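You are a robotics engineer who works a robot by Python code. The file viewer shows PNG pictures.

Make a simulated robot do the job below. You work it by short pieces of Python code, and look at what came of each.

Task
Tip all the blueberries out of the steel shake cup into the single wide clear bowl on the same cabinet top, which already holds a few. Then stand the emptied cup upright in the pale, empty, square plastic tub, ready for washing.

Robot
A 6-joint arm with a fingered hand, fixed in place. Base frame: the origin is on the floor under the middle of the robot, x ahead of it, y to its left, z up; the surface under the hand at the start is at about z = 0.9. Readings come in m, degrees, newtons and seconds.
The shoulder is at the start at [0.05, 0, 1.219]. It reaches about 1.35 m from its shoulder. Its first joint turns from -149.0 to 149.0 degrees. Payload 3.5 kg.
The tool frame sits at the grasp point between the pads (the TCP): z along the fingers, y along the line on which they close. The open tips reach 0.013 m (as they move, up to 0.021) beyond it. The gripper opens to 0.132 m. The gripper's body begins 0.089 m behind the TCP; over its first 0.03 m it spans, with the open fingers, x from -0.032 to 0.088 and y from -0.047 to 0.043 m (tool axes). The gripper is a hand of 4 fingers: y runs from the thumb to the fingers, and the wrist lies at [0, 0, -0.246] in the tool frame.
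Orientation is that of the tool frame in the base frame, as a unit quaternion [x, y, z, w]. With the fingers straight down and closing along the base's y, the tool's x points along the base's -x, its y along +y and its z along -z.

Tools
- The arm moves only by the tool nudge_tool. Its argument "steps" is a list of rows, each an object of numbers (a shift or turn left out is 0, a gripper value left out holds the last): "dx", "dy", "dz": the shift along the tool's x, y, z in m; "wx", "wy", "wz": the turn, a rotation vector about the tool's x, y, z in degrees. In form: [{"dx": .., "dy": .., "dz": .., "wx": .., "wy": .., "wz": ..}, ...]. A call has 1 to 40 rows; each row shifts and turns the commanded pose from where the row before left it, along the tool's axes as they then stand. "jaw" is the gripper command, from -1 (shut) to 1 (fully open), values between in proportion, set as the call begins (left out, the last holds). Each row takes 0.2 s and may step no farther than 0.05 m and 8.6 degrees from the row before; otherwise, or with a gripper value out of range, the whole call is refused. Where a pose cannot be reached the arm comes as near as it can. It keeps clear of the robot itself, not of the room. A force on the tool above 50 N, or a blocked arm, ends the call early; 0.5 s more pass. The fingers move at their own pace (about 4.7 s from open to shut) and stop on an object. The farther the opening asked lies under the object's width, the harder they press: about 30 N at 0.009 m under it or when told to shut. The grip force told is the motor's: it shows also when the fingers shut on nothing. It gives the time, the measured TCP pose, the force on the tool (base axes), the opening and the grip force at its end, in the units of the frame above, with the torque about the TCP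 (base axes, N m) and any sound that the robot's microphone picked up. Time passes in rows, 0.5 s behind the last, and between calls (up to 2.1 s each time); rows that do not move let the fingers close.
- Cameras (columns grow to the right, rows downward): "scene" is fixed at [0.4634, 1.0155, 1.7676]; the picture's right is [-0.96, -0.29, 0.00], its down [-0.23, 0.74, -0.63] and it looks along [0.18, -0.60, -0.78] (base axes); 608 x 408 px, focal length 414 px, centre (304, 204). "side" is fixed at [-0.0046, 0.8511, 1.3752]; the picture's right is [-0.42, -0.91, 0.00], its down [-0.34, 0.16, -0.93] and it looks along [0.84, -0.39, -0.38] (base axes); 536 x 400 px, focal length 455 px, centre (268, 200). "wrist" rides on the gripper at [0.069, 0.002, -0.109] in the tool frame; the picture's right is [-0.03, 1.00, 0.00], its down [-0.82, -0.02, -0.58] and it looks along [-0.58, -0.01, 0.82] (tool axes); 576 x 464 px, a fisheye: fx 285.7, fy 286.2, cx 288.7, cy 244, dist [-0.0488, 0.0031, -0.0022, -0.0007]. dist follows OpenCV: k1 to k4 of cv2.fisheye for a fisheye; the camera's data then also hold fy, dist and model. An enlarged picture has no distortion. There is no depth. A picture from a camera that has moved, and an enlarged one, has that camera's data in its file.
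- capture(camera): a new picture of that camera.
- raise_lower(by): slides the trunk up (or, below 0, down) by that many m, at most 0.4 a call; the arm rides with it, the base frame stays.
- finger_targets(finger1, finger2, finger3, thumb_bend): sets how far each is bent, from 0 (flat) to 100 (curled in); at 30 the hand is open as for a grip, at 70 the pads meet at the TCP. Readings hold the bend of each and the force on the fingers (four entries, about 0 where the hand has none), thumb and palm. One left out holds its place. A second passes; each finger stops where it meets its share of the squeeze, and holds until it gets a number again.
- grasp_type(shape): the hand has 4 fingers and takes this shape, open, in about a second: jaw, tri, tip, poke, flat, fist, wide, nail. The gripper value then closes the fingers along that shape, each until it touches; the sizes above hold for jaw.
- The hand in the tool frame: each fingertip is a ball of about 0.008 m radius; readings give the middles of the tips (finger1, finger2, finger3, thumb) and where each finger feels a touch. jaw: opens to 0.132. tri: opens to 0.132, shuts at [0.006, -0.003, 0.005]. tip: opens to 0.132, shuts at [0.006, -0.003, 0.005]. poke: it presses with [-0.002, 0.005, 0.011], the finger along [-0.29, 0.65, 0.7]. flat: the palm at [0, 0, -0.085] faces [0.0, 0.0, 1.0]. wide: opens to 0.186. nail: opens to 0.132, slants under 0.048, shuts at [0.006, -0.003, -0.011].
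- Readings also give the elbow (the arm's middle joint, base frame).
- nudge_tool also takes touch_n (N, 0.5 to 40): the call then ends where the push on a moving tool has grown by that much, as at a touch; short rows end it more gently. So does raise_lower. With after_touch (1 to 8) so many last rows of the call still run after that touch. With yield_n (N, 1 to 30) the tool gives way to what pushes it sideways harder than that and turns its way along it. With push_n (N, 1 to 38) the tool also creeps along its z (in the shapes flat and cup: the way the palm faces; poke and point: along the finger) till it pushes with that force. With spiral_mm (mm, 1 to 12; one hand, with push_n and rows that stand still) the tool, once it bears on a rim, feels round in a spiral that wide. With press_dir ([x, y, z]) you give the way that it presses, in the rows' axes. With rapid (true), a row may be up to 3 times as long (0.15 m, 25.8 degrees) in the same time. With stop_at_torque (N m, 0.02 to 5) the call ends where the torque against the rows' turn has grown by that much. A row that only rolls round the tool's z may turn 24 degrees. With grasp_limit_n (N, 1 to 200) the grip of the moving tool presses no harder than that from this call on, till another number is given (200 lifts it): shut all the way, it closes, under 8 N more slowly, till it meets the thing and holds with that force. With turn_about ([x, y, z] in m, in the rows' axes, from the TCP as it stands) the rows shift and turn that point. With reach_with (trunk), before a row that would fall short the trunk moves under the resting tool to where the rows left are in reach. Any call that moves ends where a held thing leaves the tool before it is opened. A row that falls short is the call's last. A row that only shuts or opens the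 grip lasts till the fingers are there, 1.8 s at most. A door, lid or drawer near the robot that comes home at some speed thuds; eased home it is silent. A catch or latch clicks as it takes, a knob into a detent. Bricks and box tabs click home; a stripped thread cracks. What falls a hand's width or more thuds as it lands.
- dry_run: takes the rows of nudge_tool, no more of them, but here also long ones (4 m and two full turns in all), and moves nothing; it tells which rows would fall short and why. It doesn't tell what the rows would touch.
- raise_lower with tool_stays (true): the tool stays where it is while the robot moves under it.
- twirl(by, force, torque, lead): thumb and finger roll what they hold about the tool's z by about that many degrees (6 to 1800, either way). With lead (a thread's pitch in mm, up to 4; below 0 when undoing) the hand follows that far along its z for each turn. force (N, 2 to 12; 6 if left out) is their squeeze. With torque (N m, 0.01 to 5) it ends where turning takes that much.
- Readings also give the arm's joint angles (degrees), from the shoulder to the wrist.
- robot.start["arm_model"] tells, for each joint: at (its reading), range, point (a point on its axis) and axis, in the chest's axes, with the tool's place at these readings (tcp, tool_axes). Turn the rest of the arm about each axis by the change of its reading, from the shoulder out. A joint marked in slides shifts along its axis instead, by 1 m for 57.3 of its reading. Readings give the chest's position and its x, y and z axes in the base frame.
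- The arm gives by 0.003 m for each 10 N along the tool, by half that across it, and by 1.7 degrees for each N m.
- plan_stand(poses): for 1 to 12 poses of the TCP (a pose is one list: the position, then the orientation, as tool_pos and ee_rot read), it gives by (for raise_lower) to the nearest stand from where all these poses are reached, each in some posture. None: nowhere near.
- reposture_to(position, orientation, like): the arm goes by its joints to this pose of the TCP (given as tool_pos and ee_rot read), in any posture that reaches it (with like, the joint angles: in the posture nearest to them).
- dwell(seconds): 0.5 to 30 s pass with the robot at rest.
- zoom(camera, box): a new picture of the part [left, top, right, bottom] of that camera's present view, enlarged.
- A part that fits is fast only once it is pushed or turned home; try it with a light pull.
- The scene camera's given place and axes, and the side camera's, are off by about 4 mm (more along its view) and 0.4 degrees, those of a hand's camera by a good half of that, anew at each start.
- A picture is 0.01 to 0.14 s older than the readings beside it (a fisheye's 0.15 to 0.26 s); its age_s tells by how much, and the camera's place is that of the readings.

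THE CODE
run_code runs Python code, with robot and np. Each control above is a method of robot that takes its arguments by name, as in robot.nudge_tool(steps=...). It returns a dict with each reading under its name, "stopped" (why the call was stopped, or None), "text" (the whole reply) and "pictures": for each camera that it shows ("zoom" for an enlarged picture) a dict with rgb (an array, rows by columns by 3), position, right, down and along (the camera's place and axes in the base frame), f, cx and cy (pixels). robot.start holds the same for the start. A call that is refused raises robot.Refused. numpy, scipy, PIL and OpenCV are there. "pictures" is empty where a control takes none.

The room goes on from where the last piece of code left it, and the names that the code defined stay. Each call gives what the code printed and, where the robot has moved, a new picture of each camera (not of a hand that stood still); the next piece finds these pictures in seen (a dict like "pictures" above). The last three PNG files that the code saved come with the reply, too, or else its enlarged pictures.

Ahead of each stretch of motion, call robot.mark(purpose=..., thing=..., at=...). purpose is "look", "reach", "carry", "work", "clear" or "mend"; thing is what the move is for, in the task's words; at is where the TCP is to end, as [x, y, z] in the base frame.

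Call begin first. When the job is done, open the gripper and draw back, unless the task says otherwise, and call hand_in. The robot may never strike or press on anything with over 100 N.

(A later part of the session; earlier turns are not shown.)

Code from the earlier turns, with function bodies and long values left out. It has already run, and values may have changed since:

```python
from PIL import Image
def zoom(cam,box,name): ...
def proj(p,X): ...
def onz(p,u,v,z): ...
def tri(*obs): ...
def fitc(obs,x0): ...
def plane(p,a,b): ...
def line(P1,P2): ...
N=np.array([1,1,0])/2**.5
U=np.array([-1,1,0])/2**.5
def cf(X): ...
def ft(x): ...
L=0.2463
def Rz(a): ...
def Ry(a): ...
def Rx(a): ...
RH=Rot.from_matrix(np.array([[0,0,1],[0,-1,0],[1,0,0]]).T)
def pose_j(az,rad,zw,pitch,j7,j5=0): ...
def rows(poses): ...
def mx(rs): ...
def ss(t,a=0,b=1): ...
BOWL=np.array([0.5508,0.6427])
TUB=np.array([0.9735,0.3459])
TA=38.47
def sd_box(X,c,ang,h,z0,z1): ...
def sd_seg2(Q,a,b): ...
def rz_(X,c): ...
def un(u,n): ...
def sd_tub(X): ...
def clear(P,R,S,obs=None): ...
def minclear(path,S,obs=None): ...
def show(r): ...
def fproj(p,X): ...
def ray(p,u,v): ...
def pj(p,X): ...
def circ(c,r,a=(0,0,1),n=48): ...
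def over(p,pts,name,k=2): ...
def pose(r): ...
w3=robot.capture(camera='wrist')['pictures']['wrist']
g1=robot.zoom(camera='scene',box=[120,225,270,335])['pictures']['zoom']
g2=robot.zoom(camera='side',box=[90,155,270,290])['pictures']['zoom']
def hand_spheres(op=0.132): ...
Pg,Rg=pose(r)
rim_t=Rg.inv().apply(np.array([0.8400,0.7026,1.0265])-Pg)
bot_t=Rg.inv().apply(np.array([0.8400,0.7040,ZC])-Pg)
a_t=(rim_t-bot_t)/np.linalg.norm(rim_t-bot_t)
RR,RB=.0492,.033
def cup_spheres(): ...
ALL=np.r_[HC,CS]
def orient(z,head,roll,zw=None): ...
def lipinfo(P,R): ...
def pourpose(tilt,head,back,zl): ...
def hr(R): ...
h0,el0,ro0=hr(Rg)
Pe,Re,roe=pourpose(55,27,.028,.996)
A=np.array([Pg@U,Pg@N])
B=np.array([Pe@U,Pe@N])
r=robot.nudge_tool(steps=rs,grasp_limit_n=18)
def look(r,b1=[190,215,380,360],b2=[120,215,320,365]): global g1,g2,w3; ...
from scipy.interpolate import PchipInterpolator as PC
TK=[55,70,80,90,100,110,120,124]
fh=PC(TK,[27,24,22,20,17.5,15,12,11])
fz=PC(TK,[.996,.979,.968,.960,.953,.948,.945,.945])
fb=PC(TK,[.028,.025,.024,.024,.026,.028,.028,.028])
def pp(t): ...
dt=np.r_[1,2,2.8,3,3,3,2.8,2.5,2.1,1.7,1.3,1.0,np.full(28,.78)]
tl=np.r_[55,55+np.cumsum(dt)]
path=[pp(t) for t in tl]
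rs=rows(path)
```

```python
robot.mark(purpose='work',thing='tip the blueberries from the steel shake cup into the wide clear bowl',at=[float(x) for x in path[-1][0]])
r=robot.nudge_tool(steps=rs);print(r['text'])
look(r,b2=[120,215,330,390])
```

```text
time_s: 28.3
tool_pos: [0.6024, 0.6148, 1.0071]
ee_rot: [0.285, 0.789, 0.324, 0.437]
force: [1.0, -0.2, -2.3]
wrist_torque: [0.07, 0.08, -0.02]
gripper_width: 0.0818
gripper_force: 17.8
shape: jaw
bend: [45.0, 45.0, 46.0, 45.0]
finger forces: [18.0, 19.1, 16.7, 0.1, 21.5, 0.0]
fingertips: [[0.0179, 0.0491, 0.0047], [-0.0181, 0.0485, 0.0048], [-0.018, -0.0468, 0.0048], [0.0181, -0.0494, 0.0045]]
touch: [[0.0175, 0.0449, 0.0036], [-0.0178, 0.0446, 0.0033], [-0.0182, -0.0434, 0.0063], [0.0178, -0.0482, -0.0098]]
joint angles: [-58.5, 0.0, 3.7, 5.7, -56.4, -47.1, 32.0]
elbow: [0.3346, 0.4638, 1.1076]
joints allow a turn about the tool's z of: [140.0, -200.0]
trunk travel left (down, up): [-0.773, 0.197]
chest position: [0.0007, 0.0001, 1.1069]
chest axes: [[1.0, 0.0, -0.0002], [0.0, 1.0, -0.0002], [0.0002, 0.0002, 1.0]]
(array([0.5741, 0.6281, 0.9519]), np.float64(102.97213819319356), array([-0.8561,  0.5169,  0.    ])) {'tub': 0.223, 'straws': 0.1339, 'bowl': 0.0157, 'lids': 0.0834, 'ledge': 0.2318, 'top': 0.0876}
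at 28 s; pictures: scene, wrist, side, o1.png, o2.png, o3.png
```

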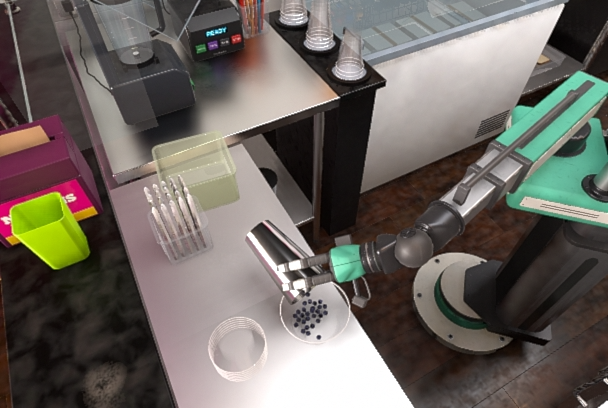

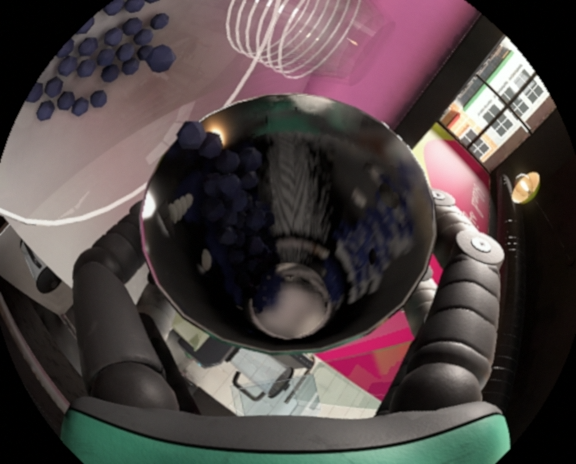

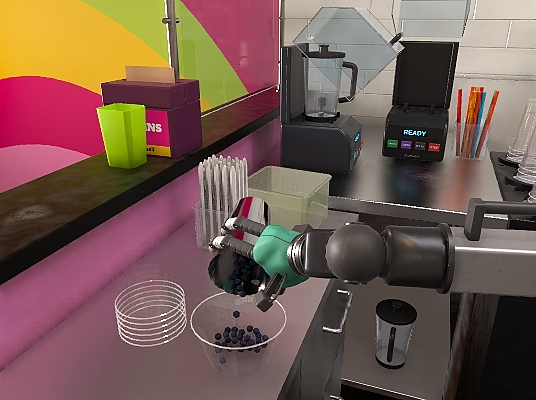

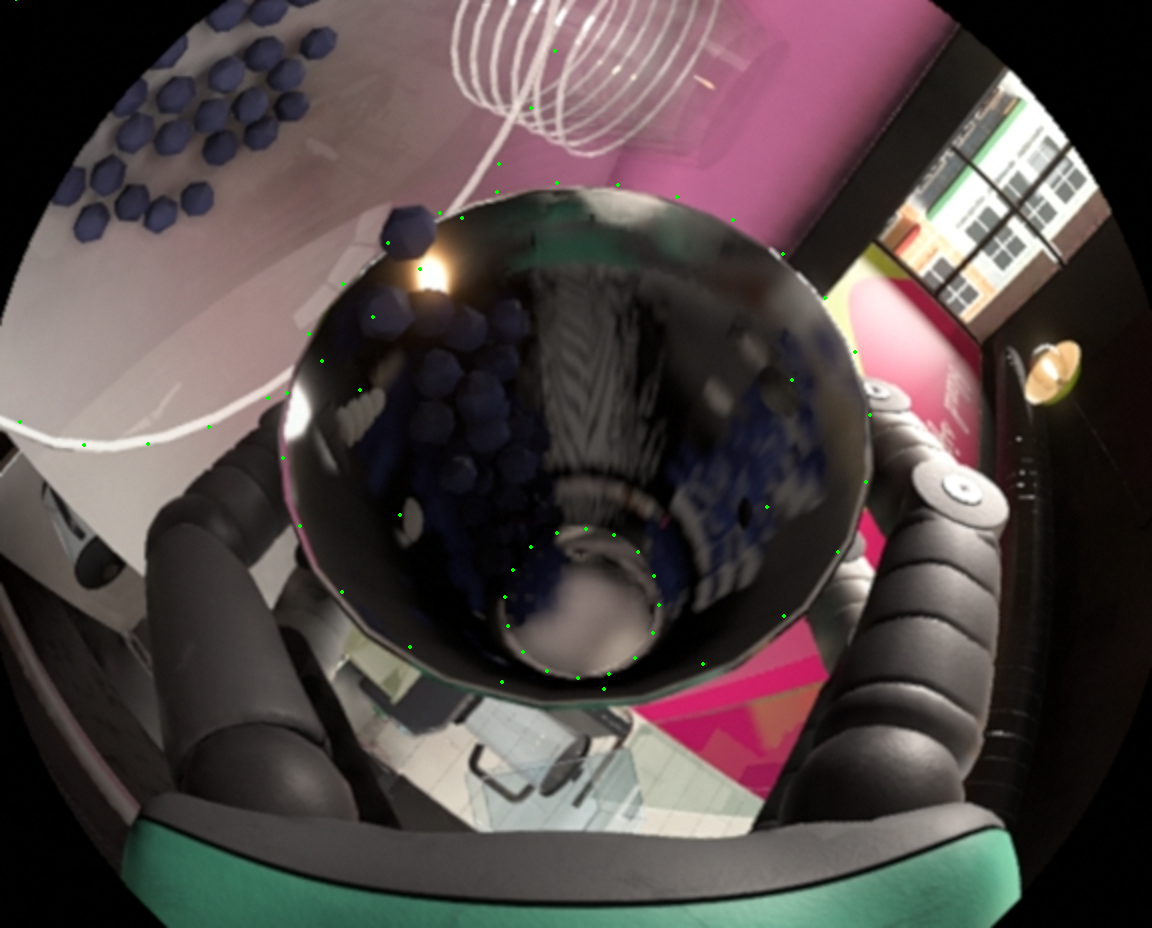

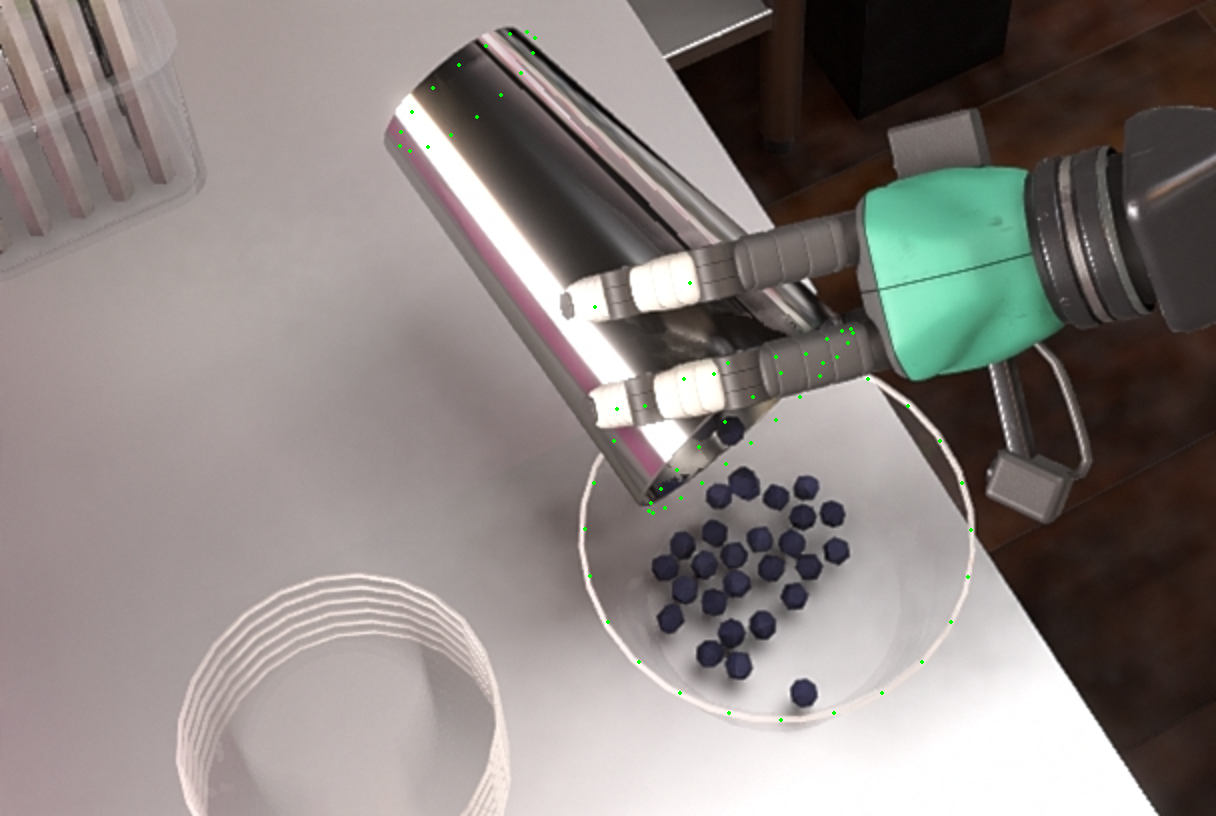

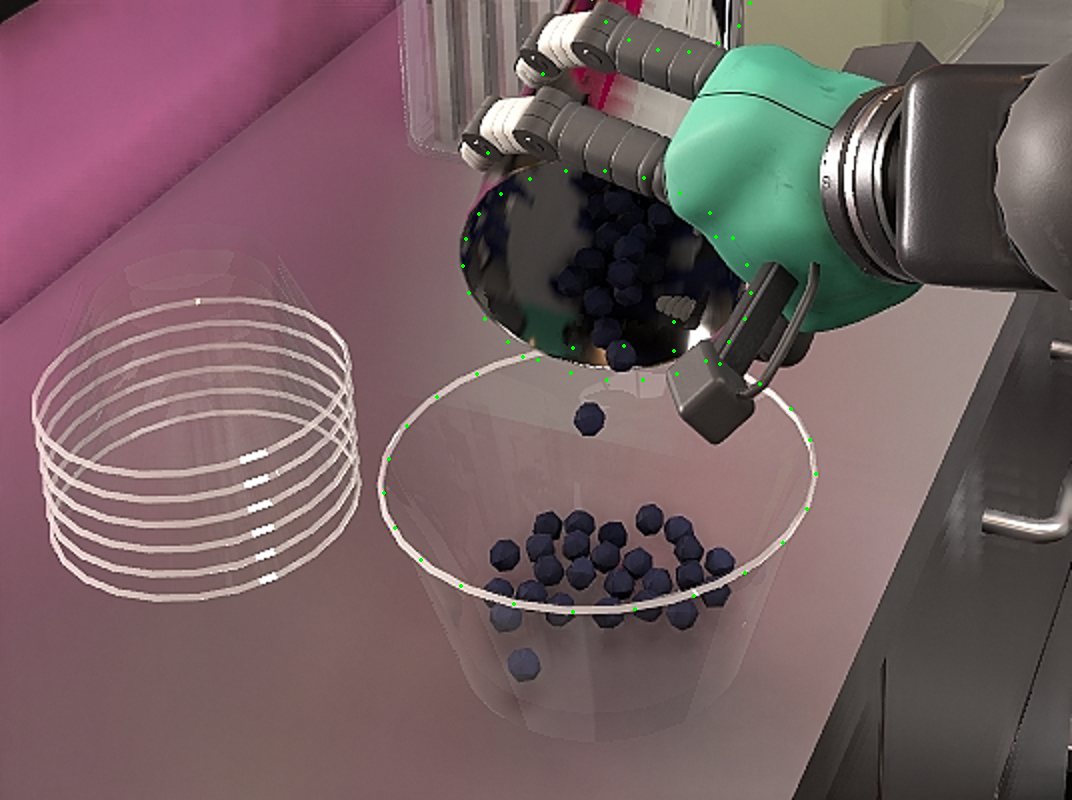

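```python
dt=np.r_[np.full(12,.5),np.linspace(.6,1.2,8),1.2,1.2,1.1,.9,.6,.3,0,0]
tl=np.r_[103.04,103.04+np.cumsum(dt)];print(tl[-1])
path=[pp(t) for t in tl]
robot.mark(purpose='work',thing='tip the blueberries from the steel shake cup into the wide clear bowl',at=[float(x) for x in path[-1][0]])
r=robot.nudge_tool(steps=rows(path));print(r['text'])
look(r,b2=[120,215,330,390])
```

```text
121.54
time_s: 34.1
tool_pos: [0.5915, 0.6366, 1.0072]
ee_rot: [0.072, 0.836, 0.157, 0.521]
force: [0.0, 0.2, -2.1]
mean force: [-0.04, 0.04, -1.87]
wrist_torque: [0.03, 0.05, 0.02]
gripper_width: 0.0818
gripper_force: 18.4
shape: jaw
bend: [45.0, 45.0, 46.0, 45.0]
finger forces: [18.2, 19.5, 16.7, 0.0, 21.3, 0.0]
fingertips: [[0.0179, 0.0491, 0.0047], [-0.0181, 0.0485, 0.0048], [-0.018, -0.0468, 0.0048], [0.0181, -0.0494, 0.0045]]
touch: [[0.0179, 0.0451, 0.0034], [-0.0172, 0.0449, 0.0039], [-0.0182, -0.0432, 0.0055], [0.0186, -0.0472, -0.01]]
joint angles: [-61.4, 0.0, 4.5, 6.5, -59.7, -53.7, 2.6]
elbow: [0.3222, 0.5012, 1.1067]
joints allow a turn about the tool's z of: [170.0, -170.0]
trunk travel left (down, up): [-0.773, 0.197]
chest position: [0.0006, 0.0, 1.1067]
chest axes: [[1.0, 0.0, -0.0001], [0.0, 1.0, -0.0001], [0.0001, 0.0001, 1.0]]
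(array([0.5788, 0.6372, 0.946 ]), np.float64(121.55260701141317), array([-0.9831,  0.1831,  0.    ])) {'tub': 0.2767, 'straws': 0.1701, 'bowl': 0.0289, 'lids': 0.0786, 'ledge': 0.1975, 'top': 0.0852}
at 34 s; pictures: scene, wrist, side, o1.png, o2.png, o3.png
```

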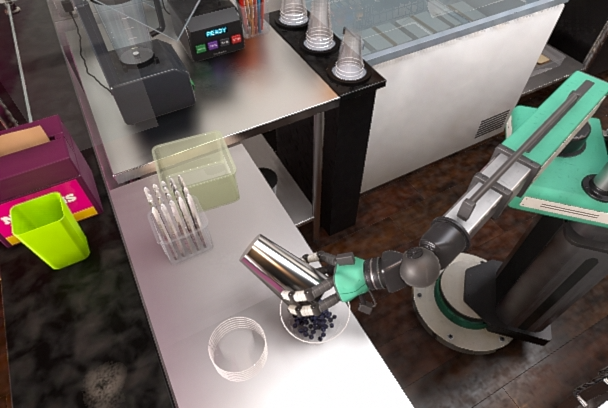

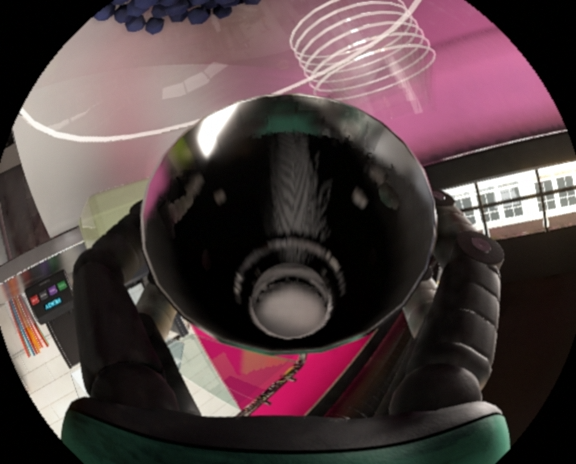

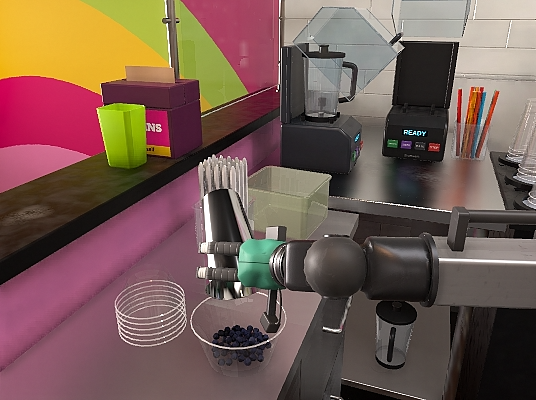

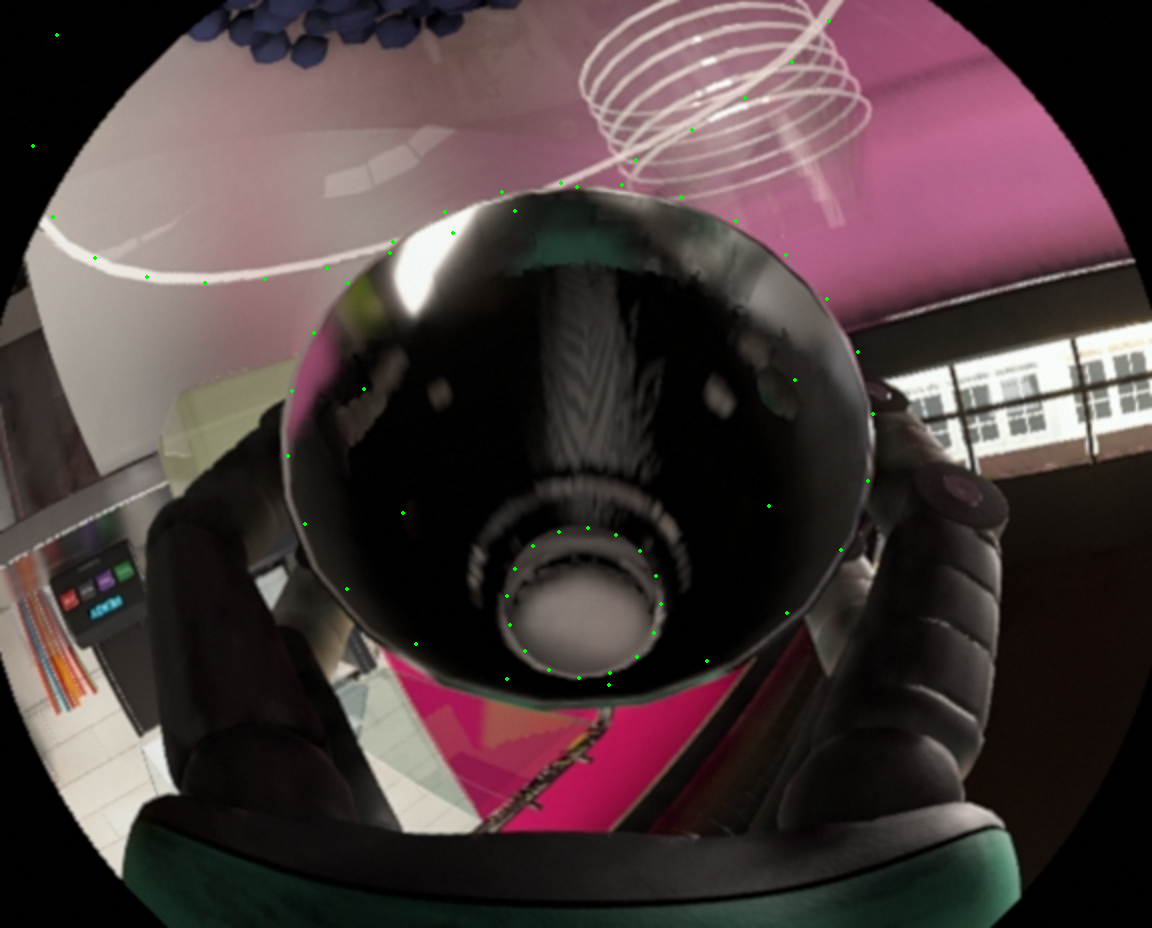

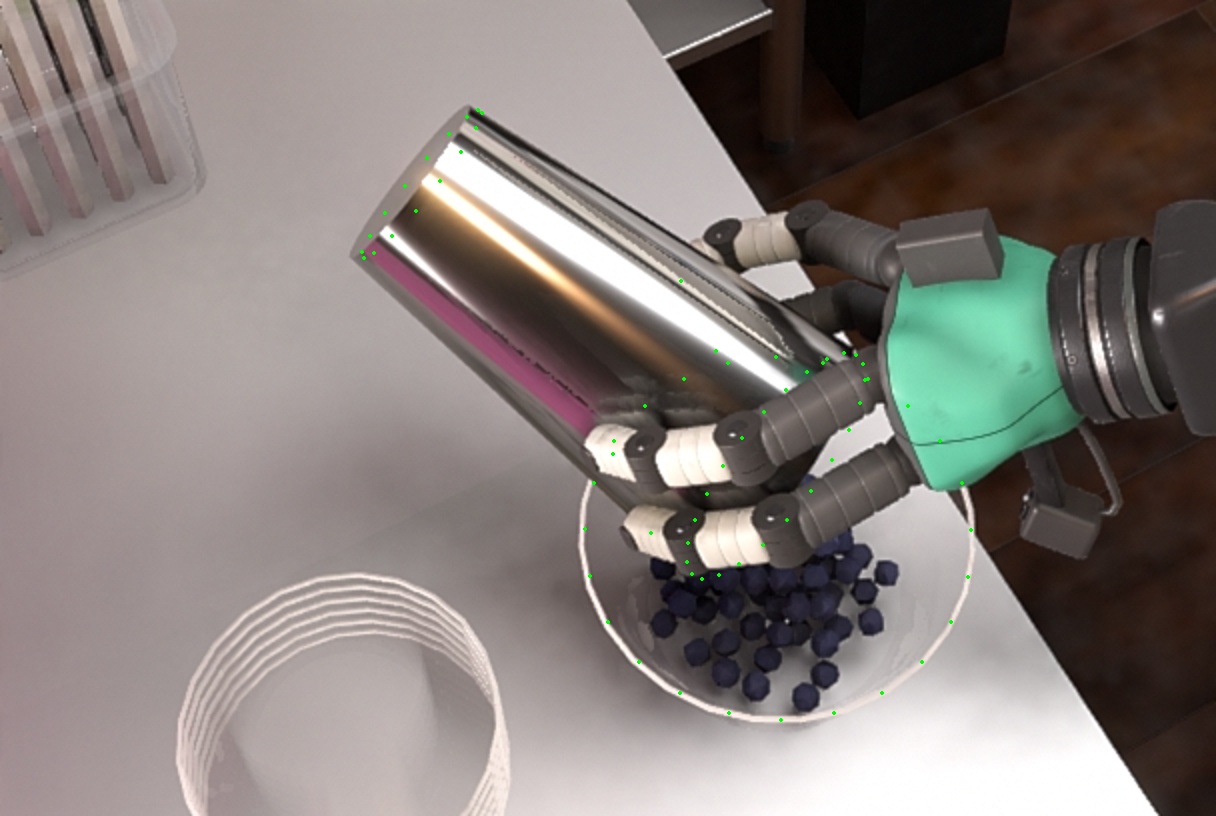

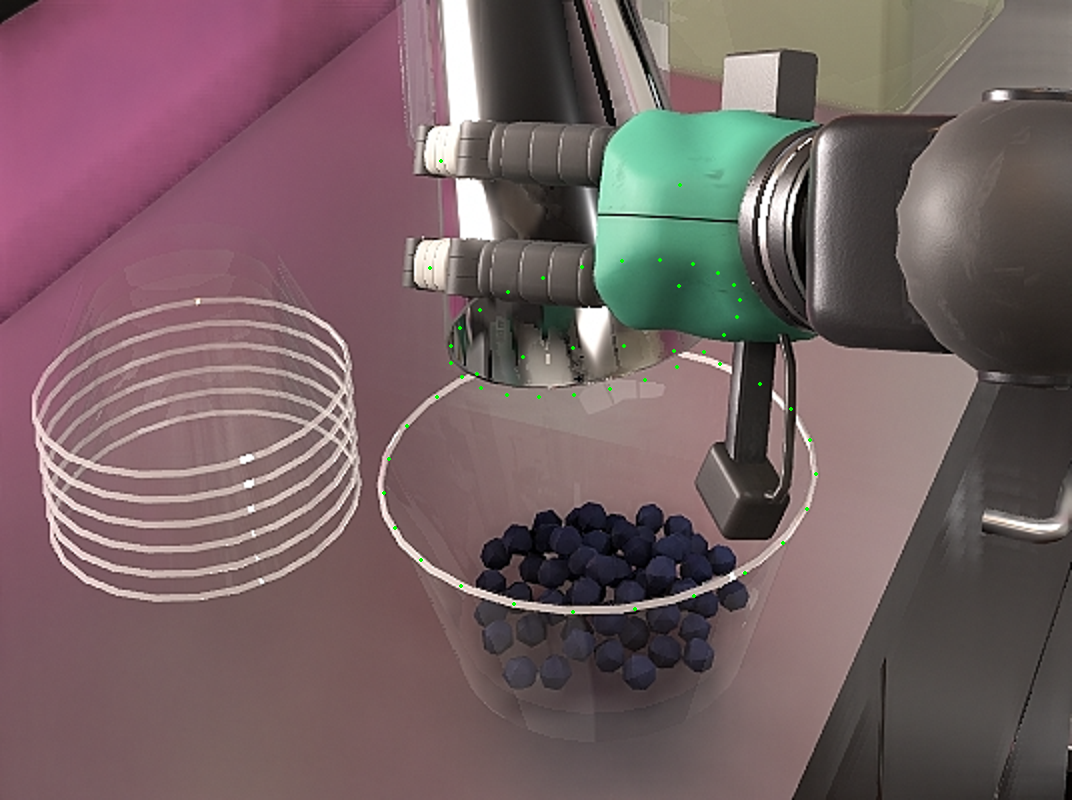

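```python
im=(255*(w3['rgb'][80:365,130:450]/255.)**.4).astype(np.uint8);Image.fromarray(im).resize((960,855),Image.BICUBIC).save('in.png')
P,R=pose(r);ZW0=(P+R.apply([0,0,-L]))[2]
h1,el1,ro1=hr(R);print(h1,el1,ro1,ZW0)
UP=0.147;ZW2=ZW0+UP
Rf=Rz(36)*Ry(30.2)*RH*Rz(-0.2);print(Rf.apply(a_t))
Pf=np.r_[TUB,0]-Rf.apply(bot_t);Pf[2]=ZW2+Rf.apply([0,0,L])[2];print(Pf,Pf+Rf.apply(bot_t))
def topath(P,R,zw):
    h1,el1,ro1=hr(R);A=np.array([P@U,P@N]);B=np.array([Pf@U,Pf@N]);path=[]
    for t in np.linspace(0,1,33):
        Rk=Rz(h1+(36-h1)*ss(t,0,.8))*Ry(el1+(30.2-el1)*ss(t))*RH*Rz(-(ro1+(.2-ro1)*ss(t,0,.92)))
        path.append((np.r_[un(A[0]+(B[0]-A[0])*ss(t,.1,1),A[1]+(B[1]-A[1])*ss(t,.62,1)),zw+Rk.apply([0,0,L])[2]],Rk))
    return path
path=topath(P+[0,0,UP],R,ZW2);print(minclear(path,ALL),mx(rows(path)))
Pd=Pf.copy();Pd[2]=0.864-Rf.apply(bot_t)[2]
print(Pd,clear(Pd,Rf,ALL),clear(Pd,Rf,hand_spheres(.115)),clear(Pd,Rf,hand_spheres(.132)))
```

```text
11.847424577682341 24.074280269568515 158.3077390480457 1.1076708569543179
[-0.0007 -0.0046  1.    ]
[0.9767 0.3476 1.1308] [0.9735 0.3459 1.008 ]
{'tub': 0.0275, 'straws': 0.0638, 'bowl': 0.1536, 'lids': 0.173, 'ledge': 0.1803, 'top': 0.1463} (np.float64(0.024844841623774545), np.float64(7.534570532793386))
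[0.9767 0.3476 0.9868] {'tub': 0.0175, 'straws': 0.0486, 'bowl': 0.3612, 'lids': 0.3777, 'ledge': 0.1685, 'top': 0.0028} {'tub': 0.0095, 'straws': 0.0375, 'bowl': 0.3632, 'lids': 0.3692, 'ledge': 0.1811, 'top': 0.0985} {'tub': 0.0033, 'straws': 0.03, 'bowl': 0.3602, 'lids': 0.3621, 'ledge': 0.1799, 'top': 0.0985}
at 34 s; pictures: in.png
```

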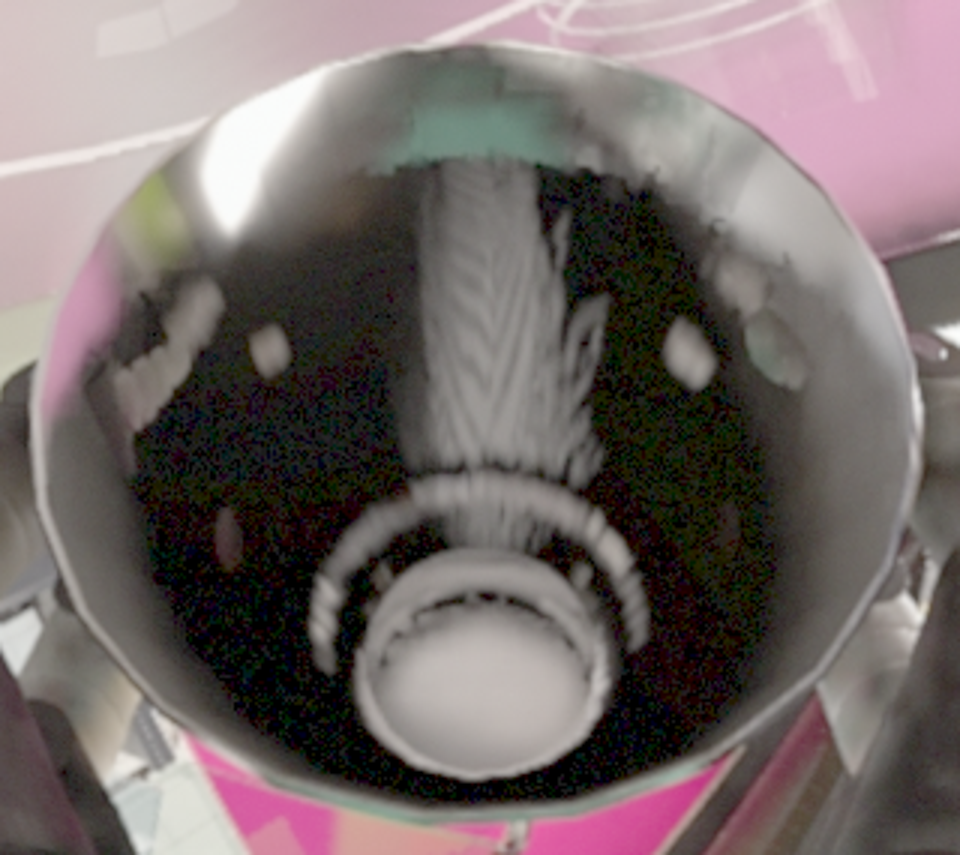

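```python
HD=38.0
Rf=Rz(HD)*Ry(30.3)*RH*Rz(-0.3)
Pf=np.r_[TUB,0]-Rf.apply(bot_t);Pf[2]=ZW2+Rf.apply([0,0,L])[2]
def topath(P,R):
    zw=(P+R.apply([0,0,-L]))[2]
    h1,el1,ro1=hr(R);A=np.array([P@U,P@N]);B=np.array([Pf@U,Pf@N]);path=[]
    for t in np.linspace(0,1,33):
        Rk=Rz(h1+(HD-h1)*ss(t,0,.8))*Ry(el1+(30.3-el1)*ss(t))*RH*Rz(-(ro1+(.3-ro1)*ss(t,0,.92)))
        path.append((np.r_[un(A[0]+(B[0]-A[0])*ss(t,.1,1),A[1]+(B[1]-A[1])*ss(t,.55,1)),zw+Rk.apply([0,0,L])[2]],Rk))
    return path
robot.mark(purpose='carry',thing='emptied steel shake cup to the pale square plastic tub',at=[float(Pf[0]),float(Pf[1]),0.987])
r=robot.raise_lower(by=UP);show(r)
path=topath(*pose(r));rs=rows(path);mc=minclear(path,ALL);d=robot.dry_run(steps=rs)['text'];print(mc,mx(rs),d)
if r['stopped'] is None and min(mc.values())>.02 and d.startswith('every row'):
    r=robot.nudge_tool(steps=rs);print(r['text'])
    P,R=pose(r);T=P+R.apply(r['fingertips'])
    sq=np.array([[x,y,0] for x in np.linspace(-.097,.097,9) for y in (-.097,.097)]+[[y,x,0] for x in np.linspace(-.097,.097,9) for y in (-.097,.097)])
    tubpts=Rz(TA).apply(sq)+np.r_[TUB,.9796]
    pts=np.r_[P+R.apply(circ(rim_t,RR,a_t,24)),P+R.apply(circ(bot_t,RB,a_t,16)),T,tubpts]
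    w3=robot.capture(camera='wrist')['pictures']['wrist']
    g1=robot.zoom(camera='scene',box=[110,60,300,220])['pictures']['zoom'];g2=robot.zoom(camera='side',box=[200,70,400,250])['pictures']['zoom']
    over(w3,pts,'o1');over(g1,pts,'o2');over(g2,pts,'o3')
```

```text
{'stopped': None, 'time_s': 36.4, 'tool_pos': [0.5917, 0.6359, 1.1549], 'ee_rot': [0.072, 0.836, 0.158, 0.521], 'force': [0.0, -0.7, -1.4], 'wrist_torque': [0.03, 0.08, -0.02], 'gripper_width': 0.0818, 'gripper_force': 18.0, 'bend': [45.0, 45.0, 46.0, 45.0], 'finger forces': [18.3, 19.6, 16.7, 0.1, 21.3, 0.0], 'joint angles': [-61.4, 0.0, 4.5, 6.5, -59.6, -53.7, 2.5], 'chest position': [-0.0014, -0.0009, 1.2532]}
{'tub': 0.0277, 'straws': 0.0573, 'bowl': 0.1543, 'lids': 0.1738, 'ledge': 0.1802, 'top': 0.1465} (np.float64(0.02479852223631023), np.float64(7.492441864789685)) every row is in reach
fingertips at the last pose, as now bent (base frame): [[1.017, 0.317, 1.144], [1.003, 0.306, 1.113], [0.943, 0.381, 1.113], [0.956, 0.394, 1.144]]
time_s: 43.1
tool_pos: [0.9767, 0.3476, 1.1313]
ee_rot: [0.819, 0.287, 0.47, -0.159]
force: [0.1, -0.1, -1.2]
wrist_torque: [0.04, 0.0, 0.02]
gripper_width: 0.0818
gripper_force: 17.9
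shape: jaw
bend: [45.0, 45.0, 46.0, 45.0]
finger forces: [18.6, 19.5, 17.0, 0.0, 21.1, 0.1]
fingertips: [[0.0179, 0.0491, 0.0047], [-0.0181, 0.0485, 0.0048], [-0.018, -0.0468, 0.0048], [0.0181, -0.0494, 0.0045]]
touch: [[0.018, 0.0451, 0.0044], [-0.0182, 0.0447, 0.0036], [-0.0185, -0.0424, 0.0049], [0.0182, -0.0467, -0.0096]]
joint angles: [-15.9, 0.0, 8.0, 9.7, 32.7, -36.9, 50.6]
elbow: [0.7151, 0.1884, 1.2547]
joints allow a turn about the tool's z of: [120.0, -220.0]
trunk travel left (down, up): [-0.92, 0.05]
chest position: [-0.0014, -0.0001, 1.2549]
chest axes: [[1.0, 0.0, -0.0002], [0.0, 1.0, 0.0], [0.0002, 0.0, 1.0]]
at 43 s; pictures: scene, wrist, side, o1.png, o2.png, o3.png
```

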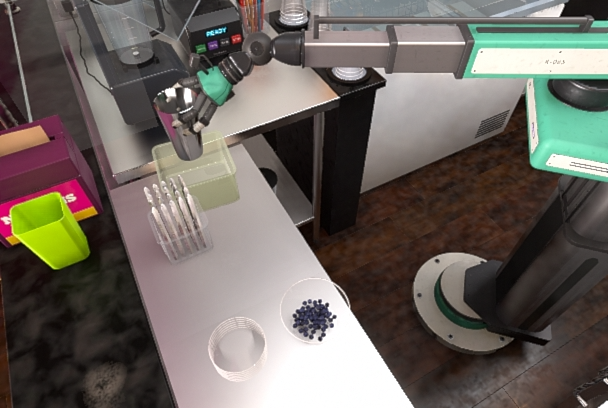

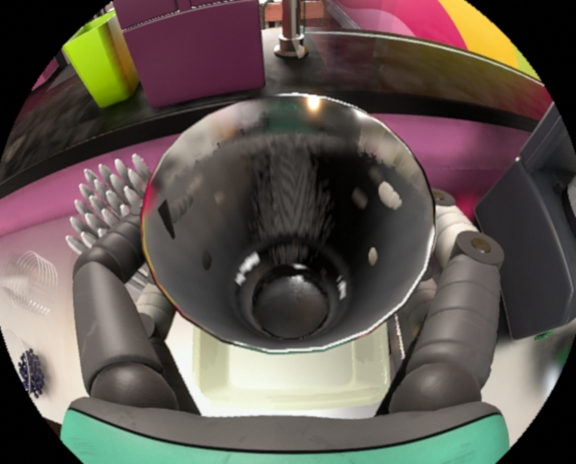

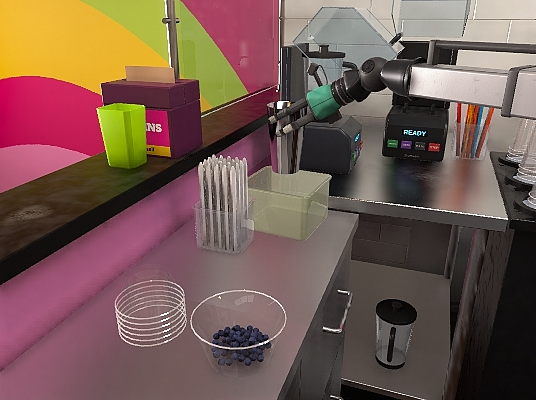

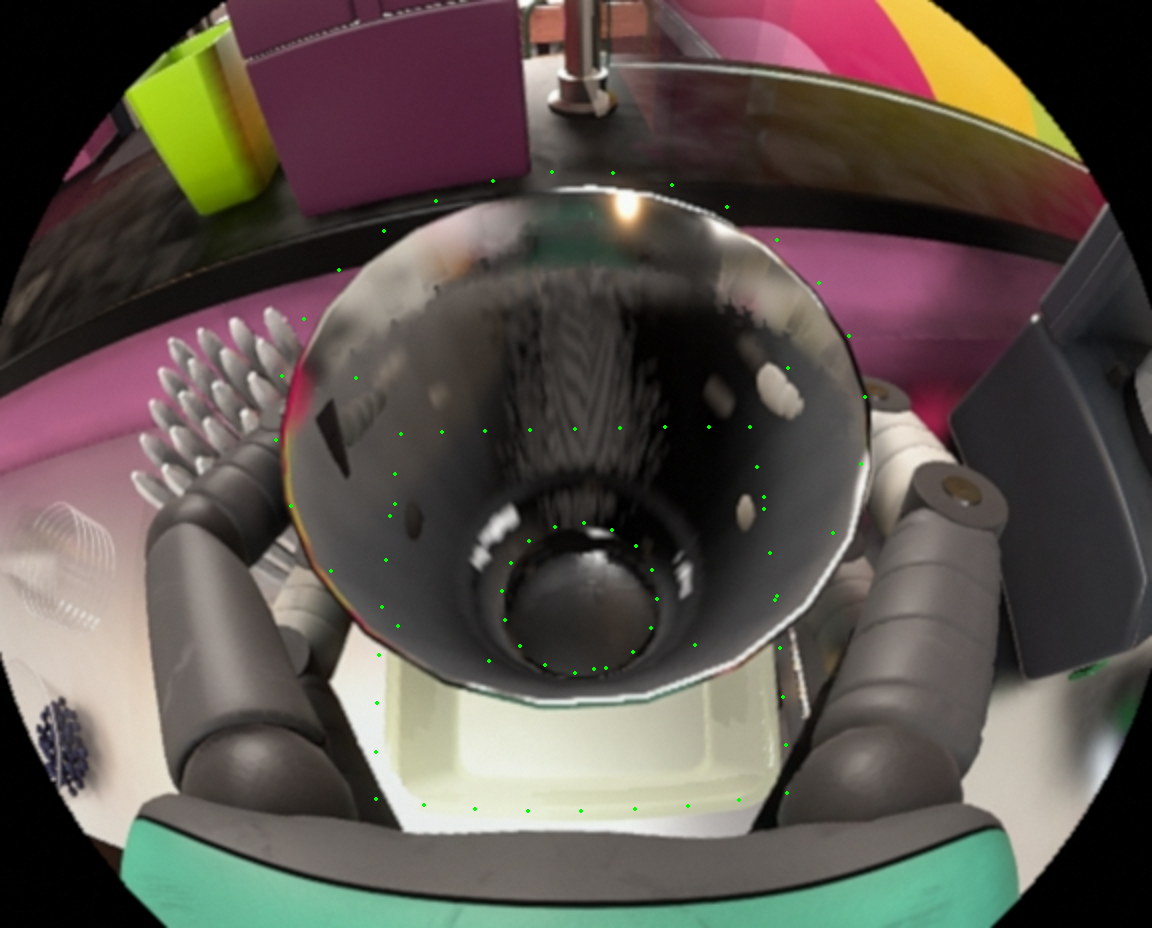

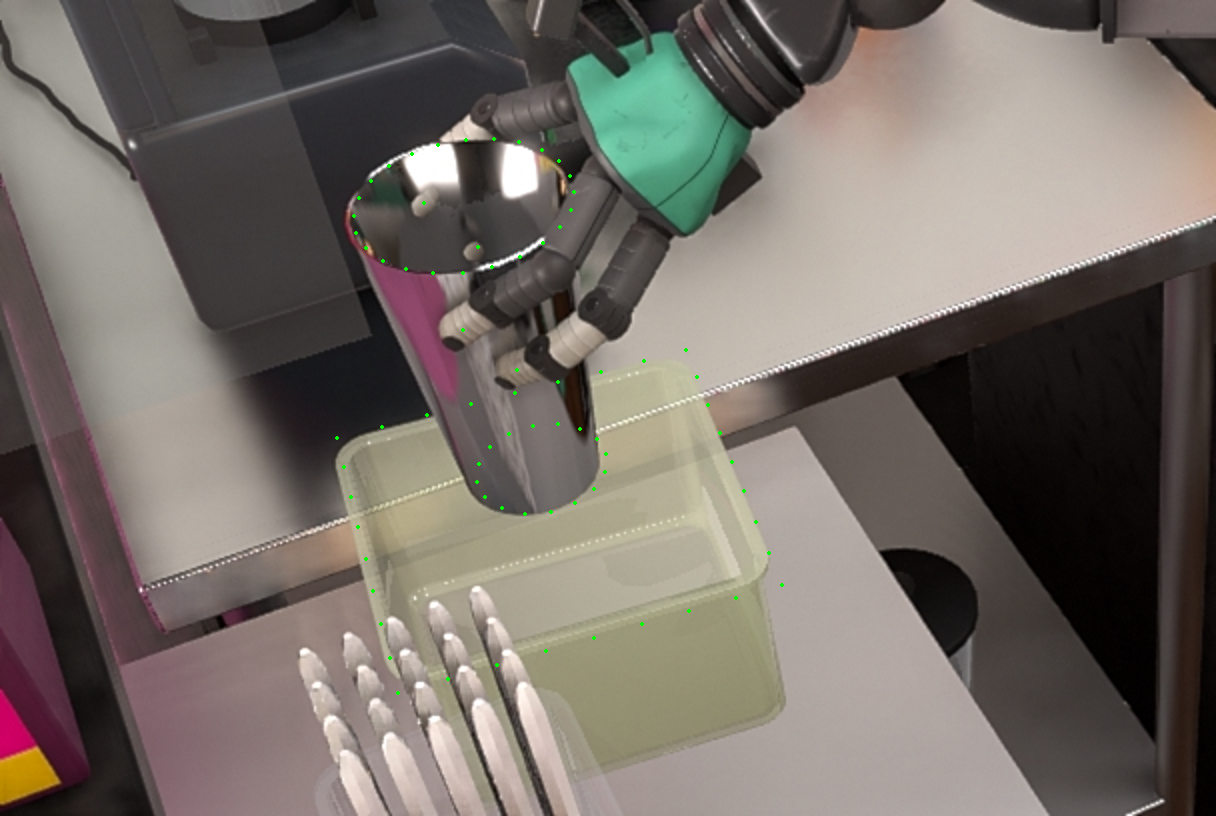

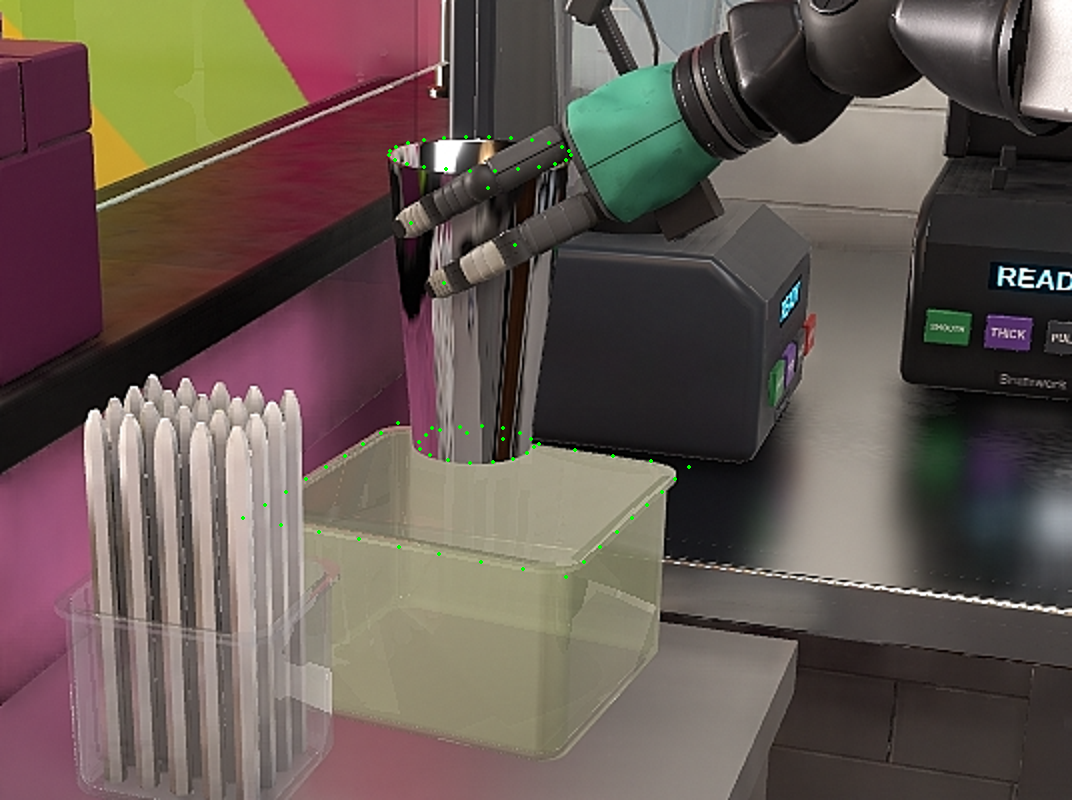

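```python
robot.mark(purpose='carry',thing='stand the emptied steel shake cup in the pale square plastic tub',at=[0.9767,0.3476,0.987])
r=robot.raise_lower(by=-0.124);show(r)
P,R=pose(r);zb=(P+R.apply(bot_t))[2];print(zb)
if r['stopped'] is None and r['force'][2]<1.0:
    r=robot.raise_lower(by=float(0.862-zb),touch_n=2.5);print(r['text'])
P,R=pose(r);print(P+R.apply(bot_t),R.apply(a_t))
def look2():
    global w3,g1,g2
    P,R=pose(r);T=P+R.apply(r['fingertips'])
    pts=np.r_[P+R.apply(circ(rim_t,RR,a_t,24)),P+R.apply(circ(bot_t,RB,a_t,16)),T,tubpts]
    w3=robot.capture(camera='wrist')['pictures']['wrist']
    g1=robot.zoom(camera='scene',box=[120,100,290,220])['pictures']['zoom'];g2=robot.zoom(camera='side',box=[215,125,375,250])['pictures']['zoom']
    over(w3,pts,'o1');over(g1,pts,'o2');over(g2,pts,'o3')
look2()
```

```text
{'stopped': None, 'time_s': 45.0, 'tool_pos': [0.976, 0.3484, 1.0062], 'ee_rot': [0.82, 0.286, 0.47, -0.158], 'force': [-0.2, -0.5, -2.2], 'wrist_torque': [-0.01, 0.01, 0.02], 'gripper_width': 0.0818, 'gripper_force': 18.5, 'bend': [45.0, 45.0, 46.0, 45.0], 'finger forces': [18.7, 19.6, 17.0, 0.1, 21.2, 0.1], 'joint angles': [-16.0, 0.0, 8.0, 9.7, 32.4, -36.9, 50.9], 'chest position': [0.0005, 0.0013, 1.1322]}
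0.8834290585473157
time_s: 47.0
tool_pos: [0.9772, 0.3475, 0.9904]
ee_rot: [0.82, 0.286, 0.47, -0.158]
force: [1.2, 0.3, -1.6]
wrist_torque: [-0.01, -0.03, 0.02]
gripper_width: 0.0818
gripper_force: 17.9
shape: jaw
bend: [45.0, 45.0, 46.0, 45.0]
finger forces: [18.8, 19.8, 17.4, 0.1, 21.2, 0.0]
fingertips: [[0.0179, 0.0491, 0.0047], [-0.0181, 0.0485, 0.0048], [-0.018, -0.0468, 0.0048], [0.0181, -0.0494, 0.0045]]
touch: [[0.0177, 0.0455, 0.0037], [-0.0186, 0.045, 0.0044], [-0.0175, -0.0417, 0.0047], [0.0179, -0.0471, -0.0096]]
joint angles: [-16.0, 0.0, 8.0, 9.7, 32.4, -37.0, 50.9]
elbow: [0.7131, 0.1917, 1.1146]
trunk travel left (down, up): [-0.778, 0.192]
chest position: [-0.0002, 0.0013, 1.1129]
chest axes: [[1.0, 0.0, -0.0002], [0.0, 1.0, -0.0001], [0.0002, 0.0001, 1.0]]
stopped: the force on the tool changed by as much as was asked; the commanded pose is now the measured one
[0.9739 0.3446 0.8676] [0.0001 0.0044 1.    ]
at 47 s; pictures: scene, wrist, side, o1.png, o2.png, o3.png
```

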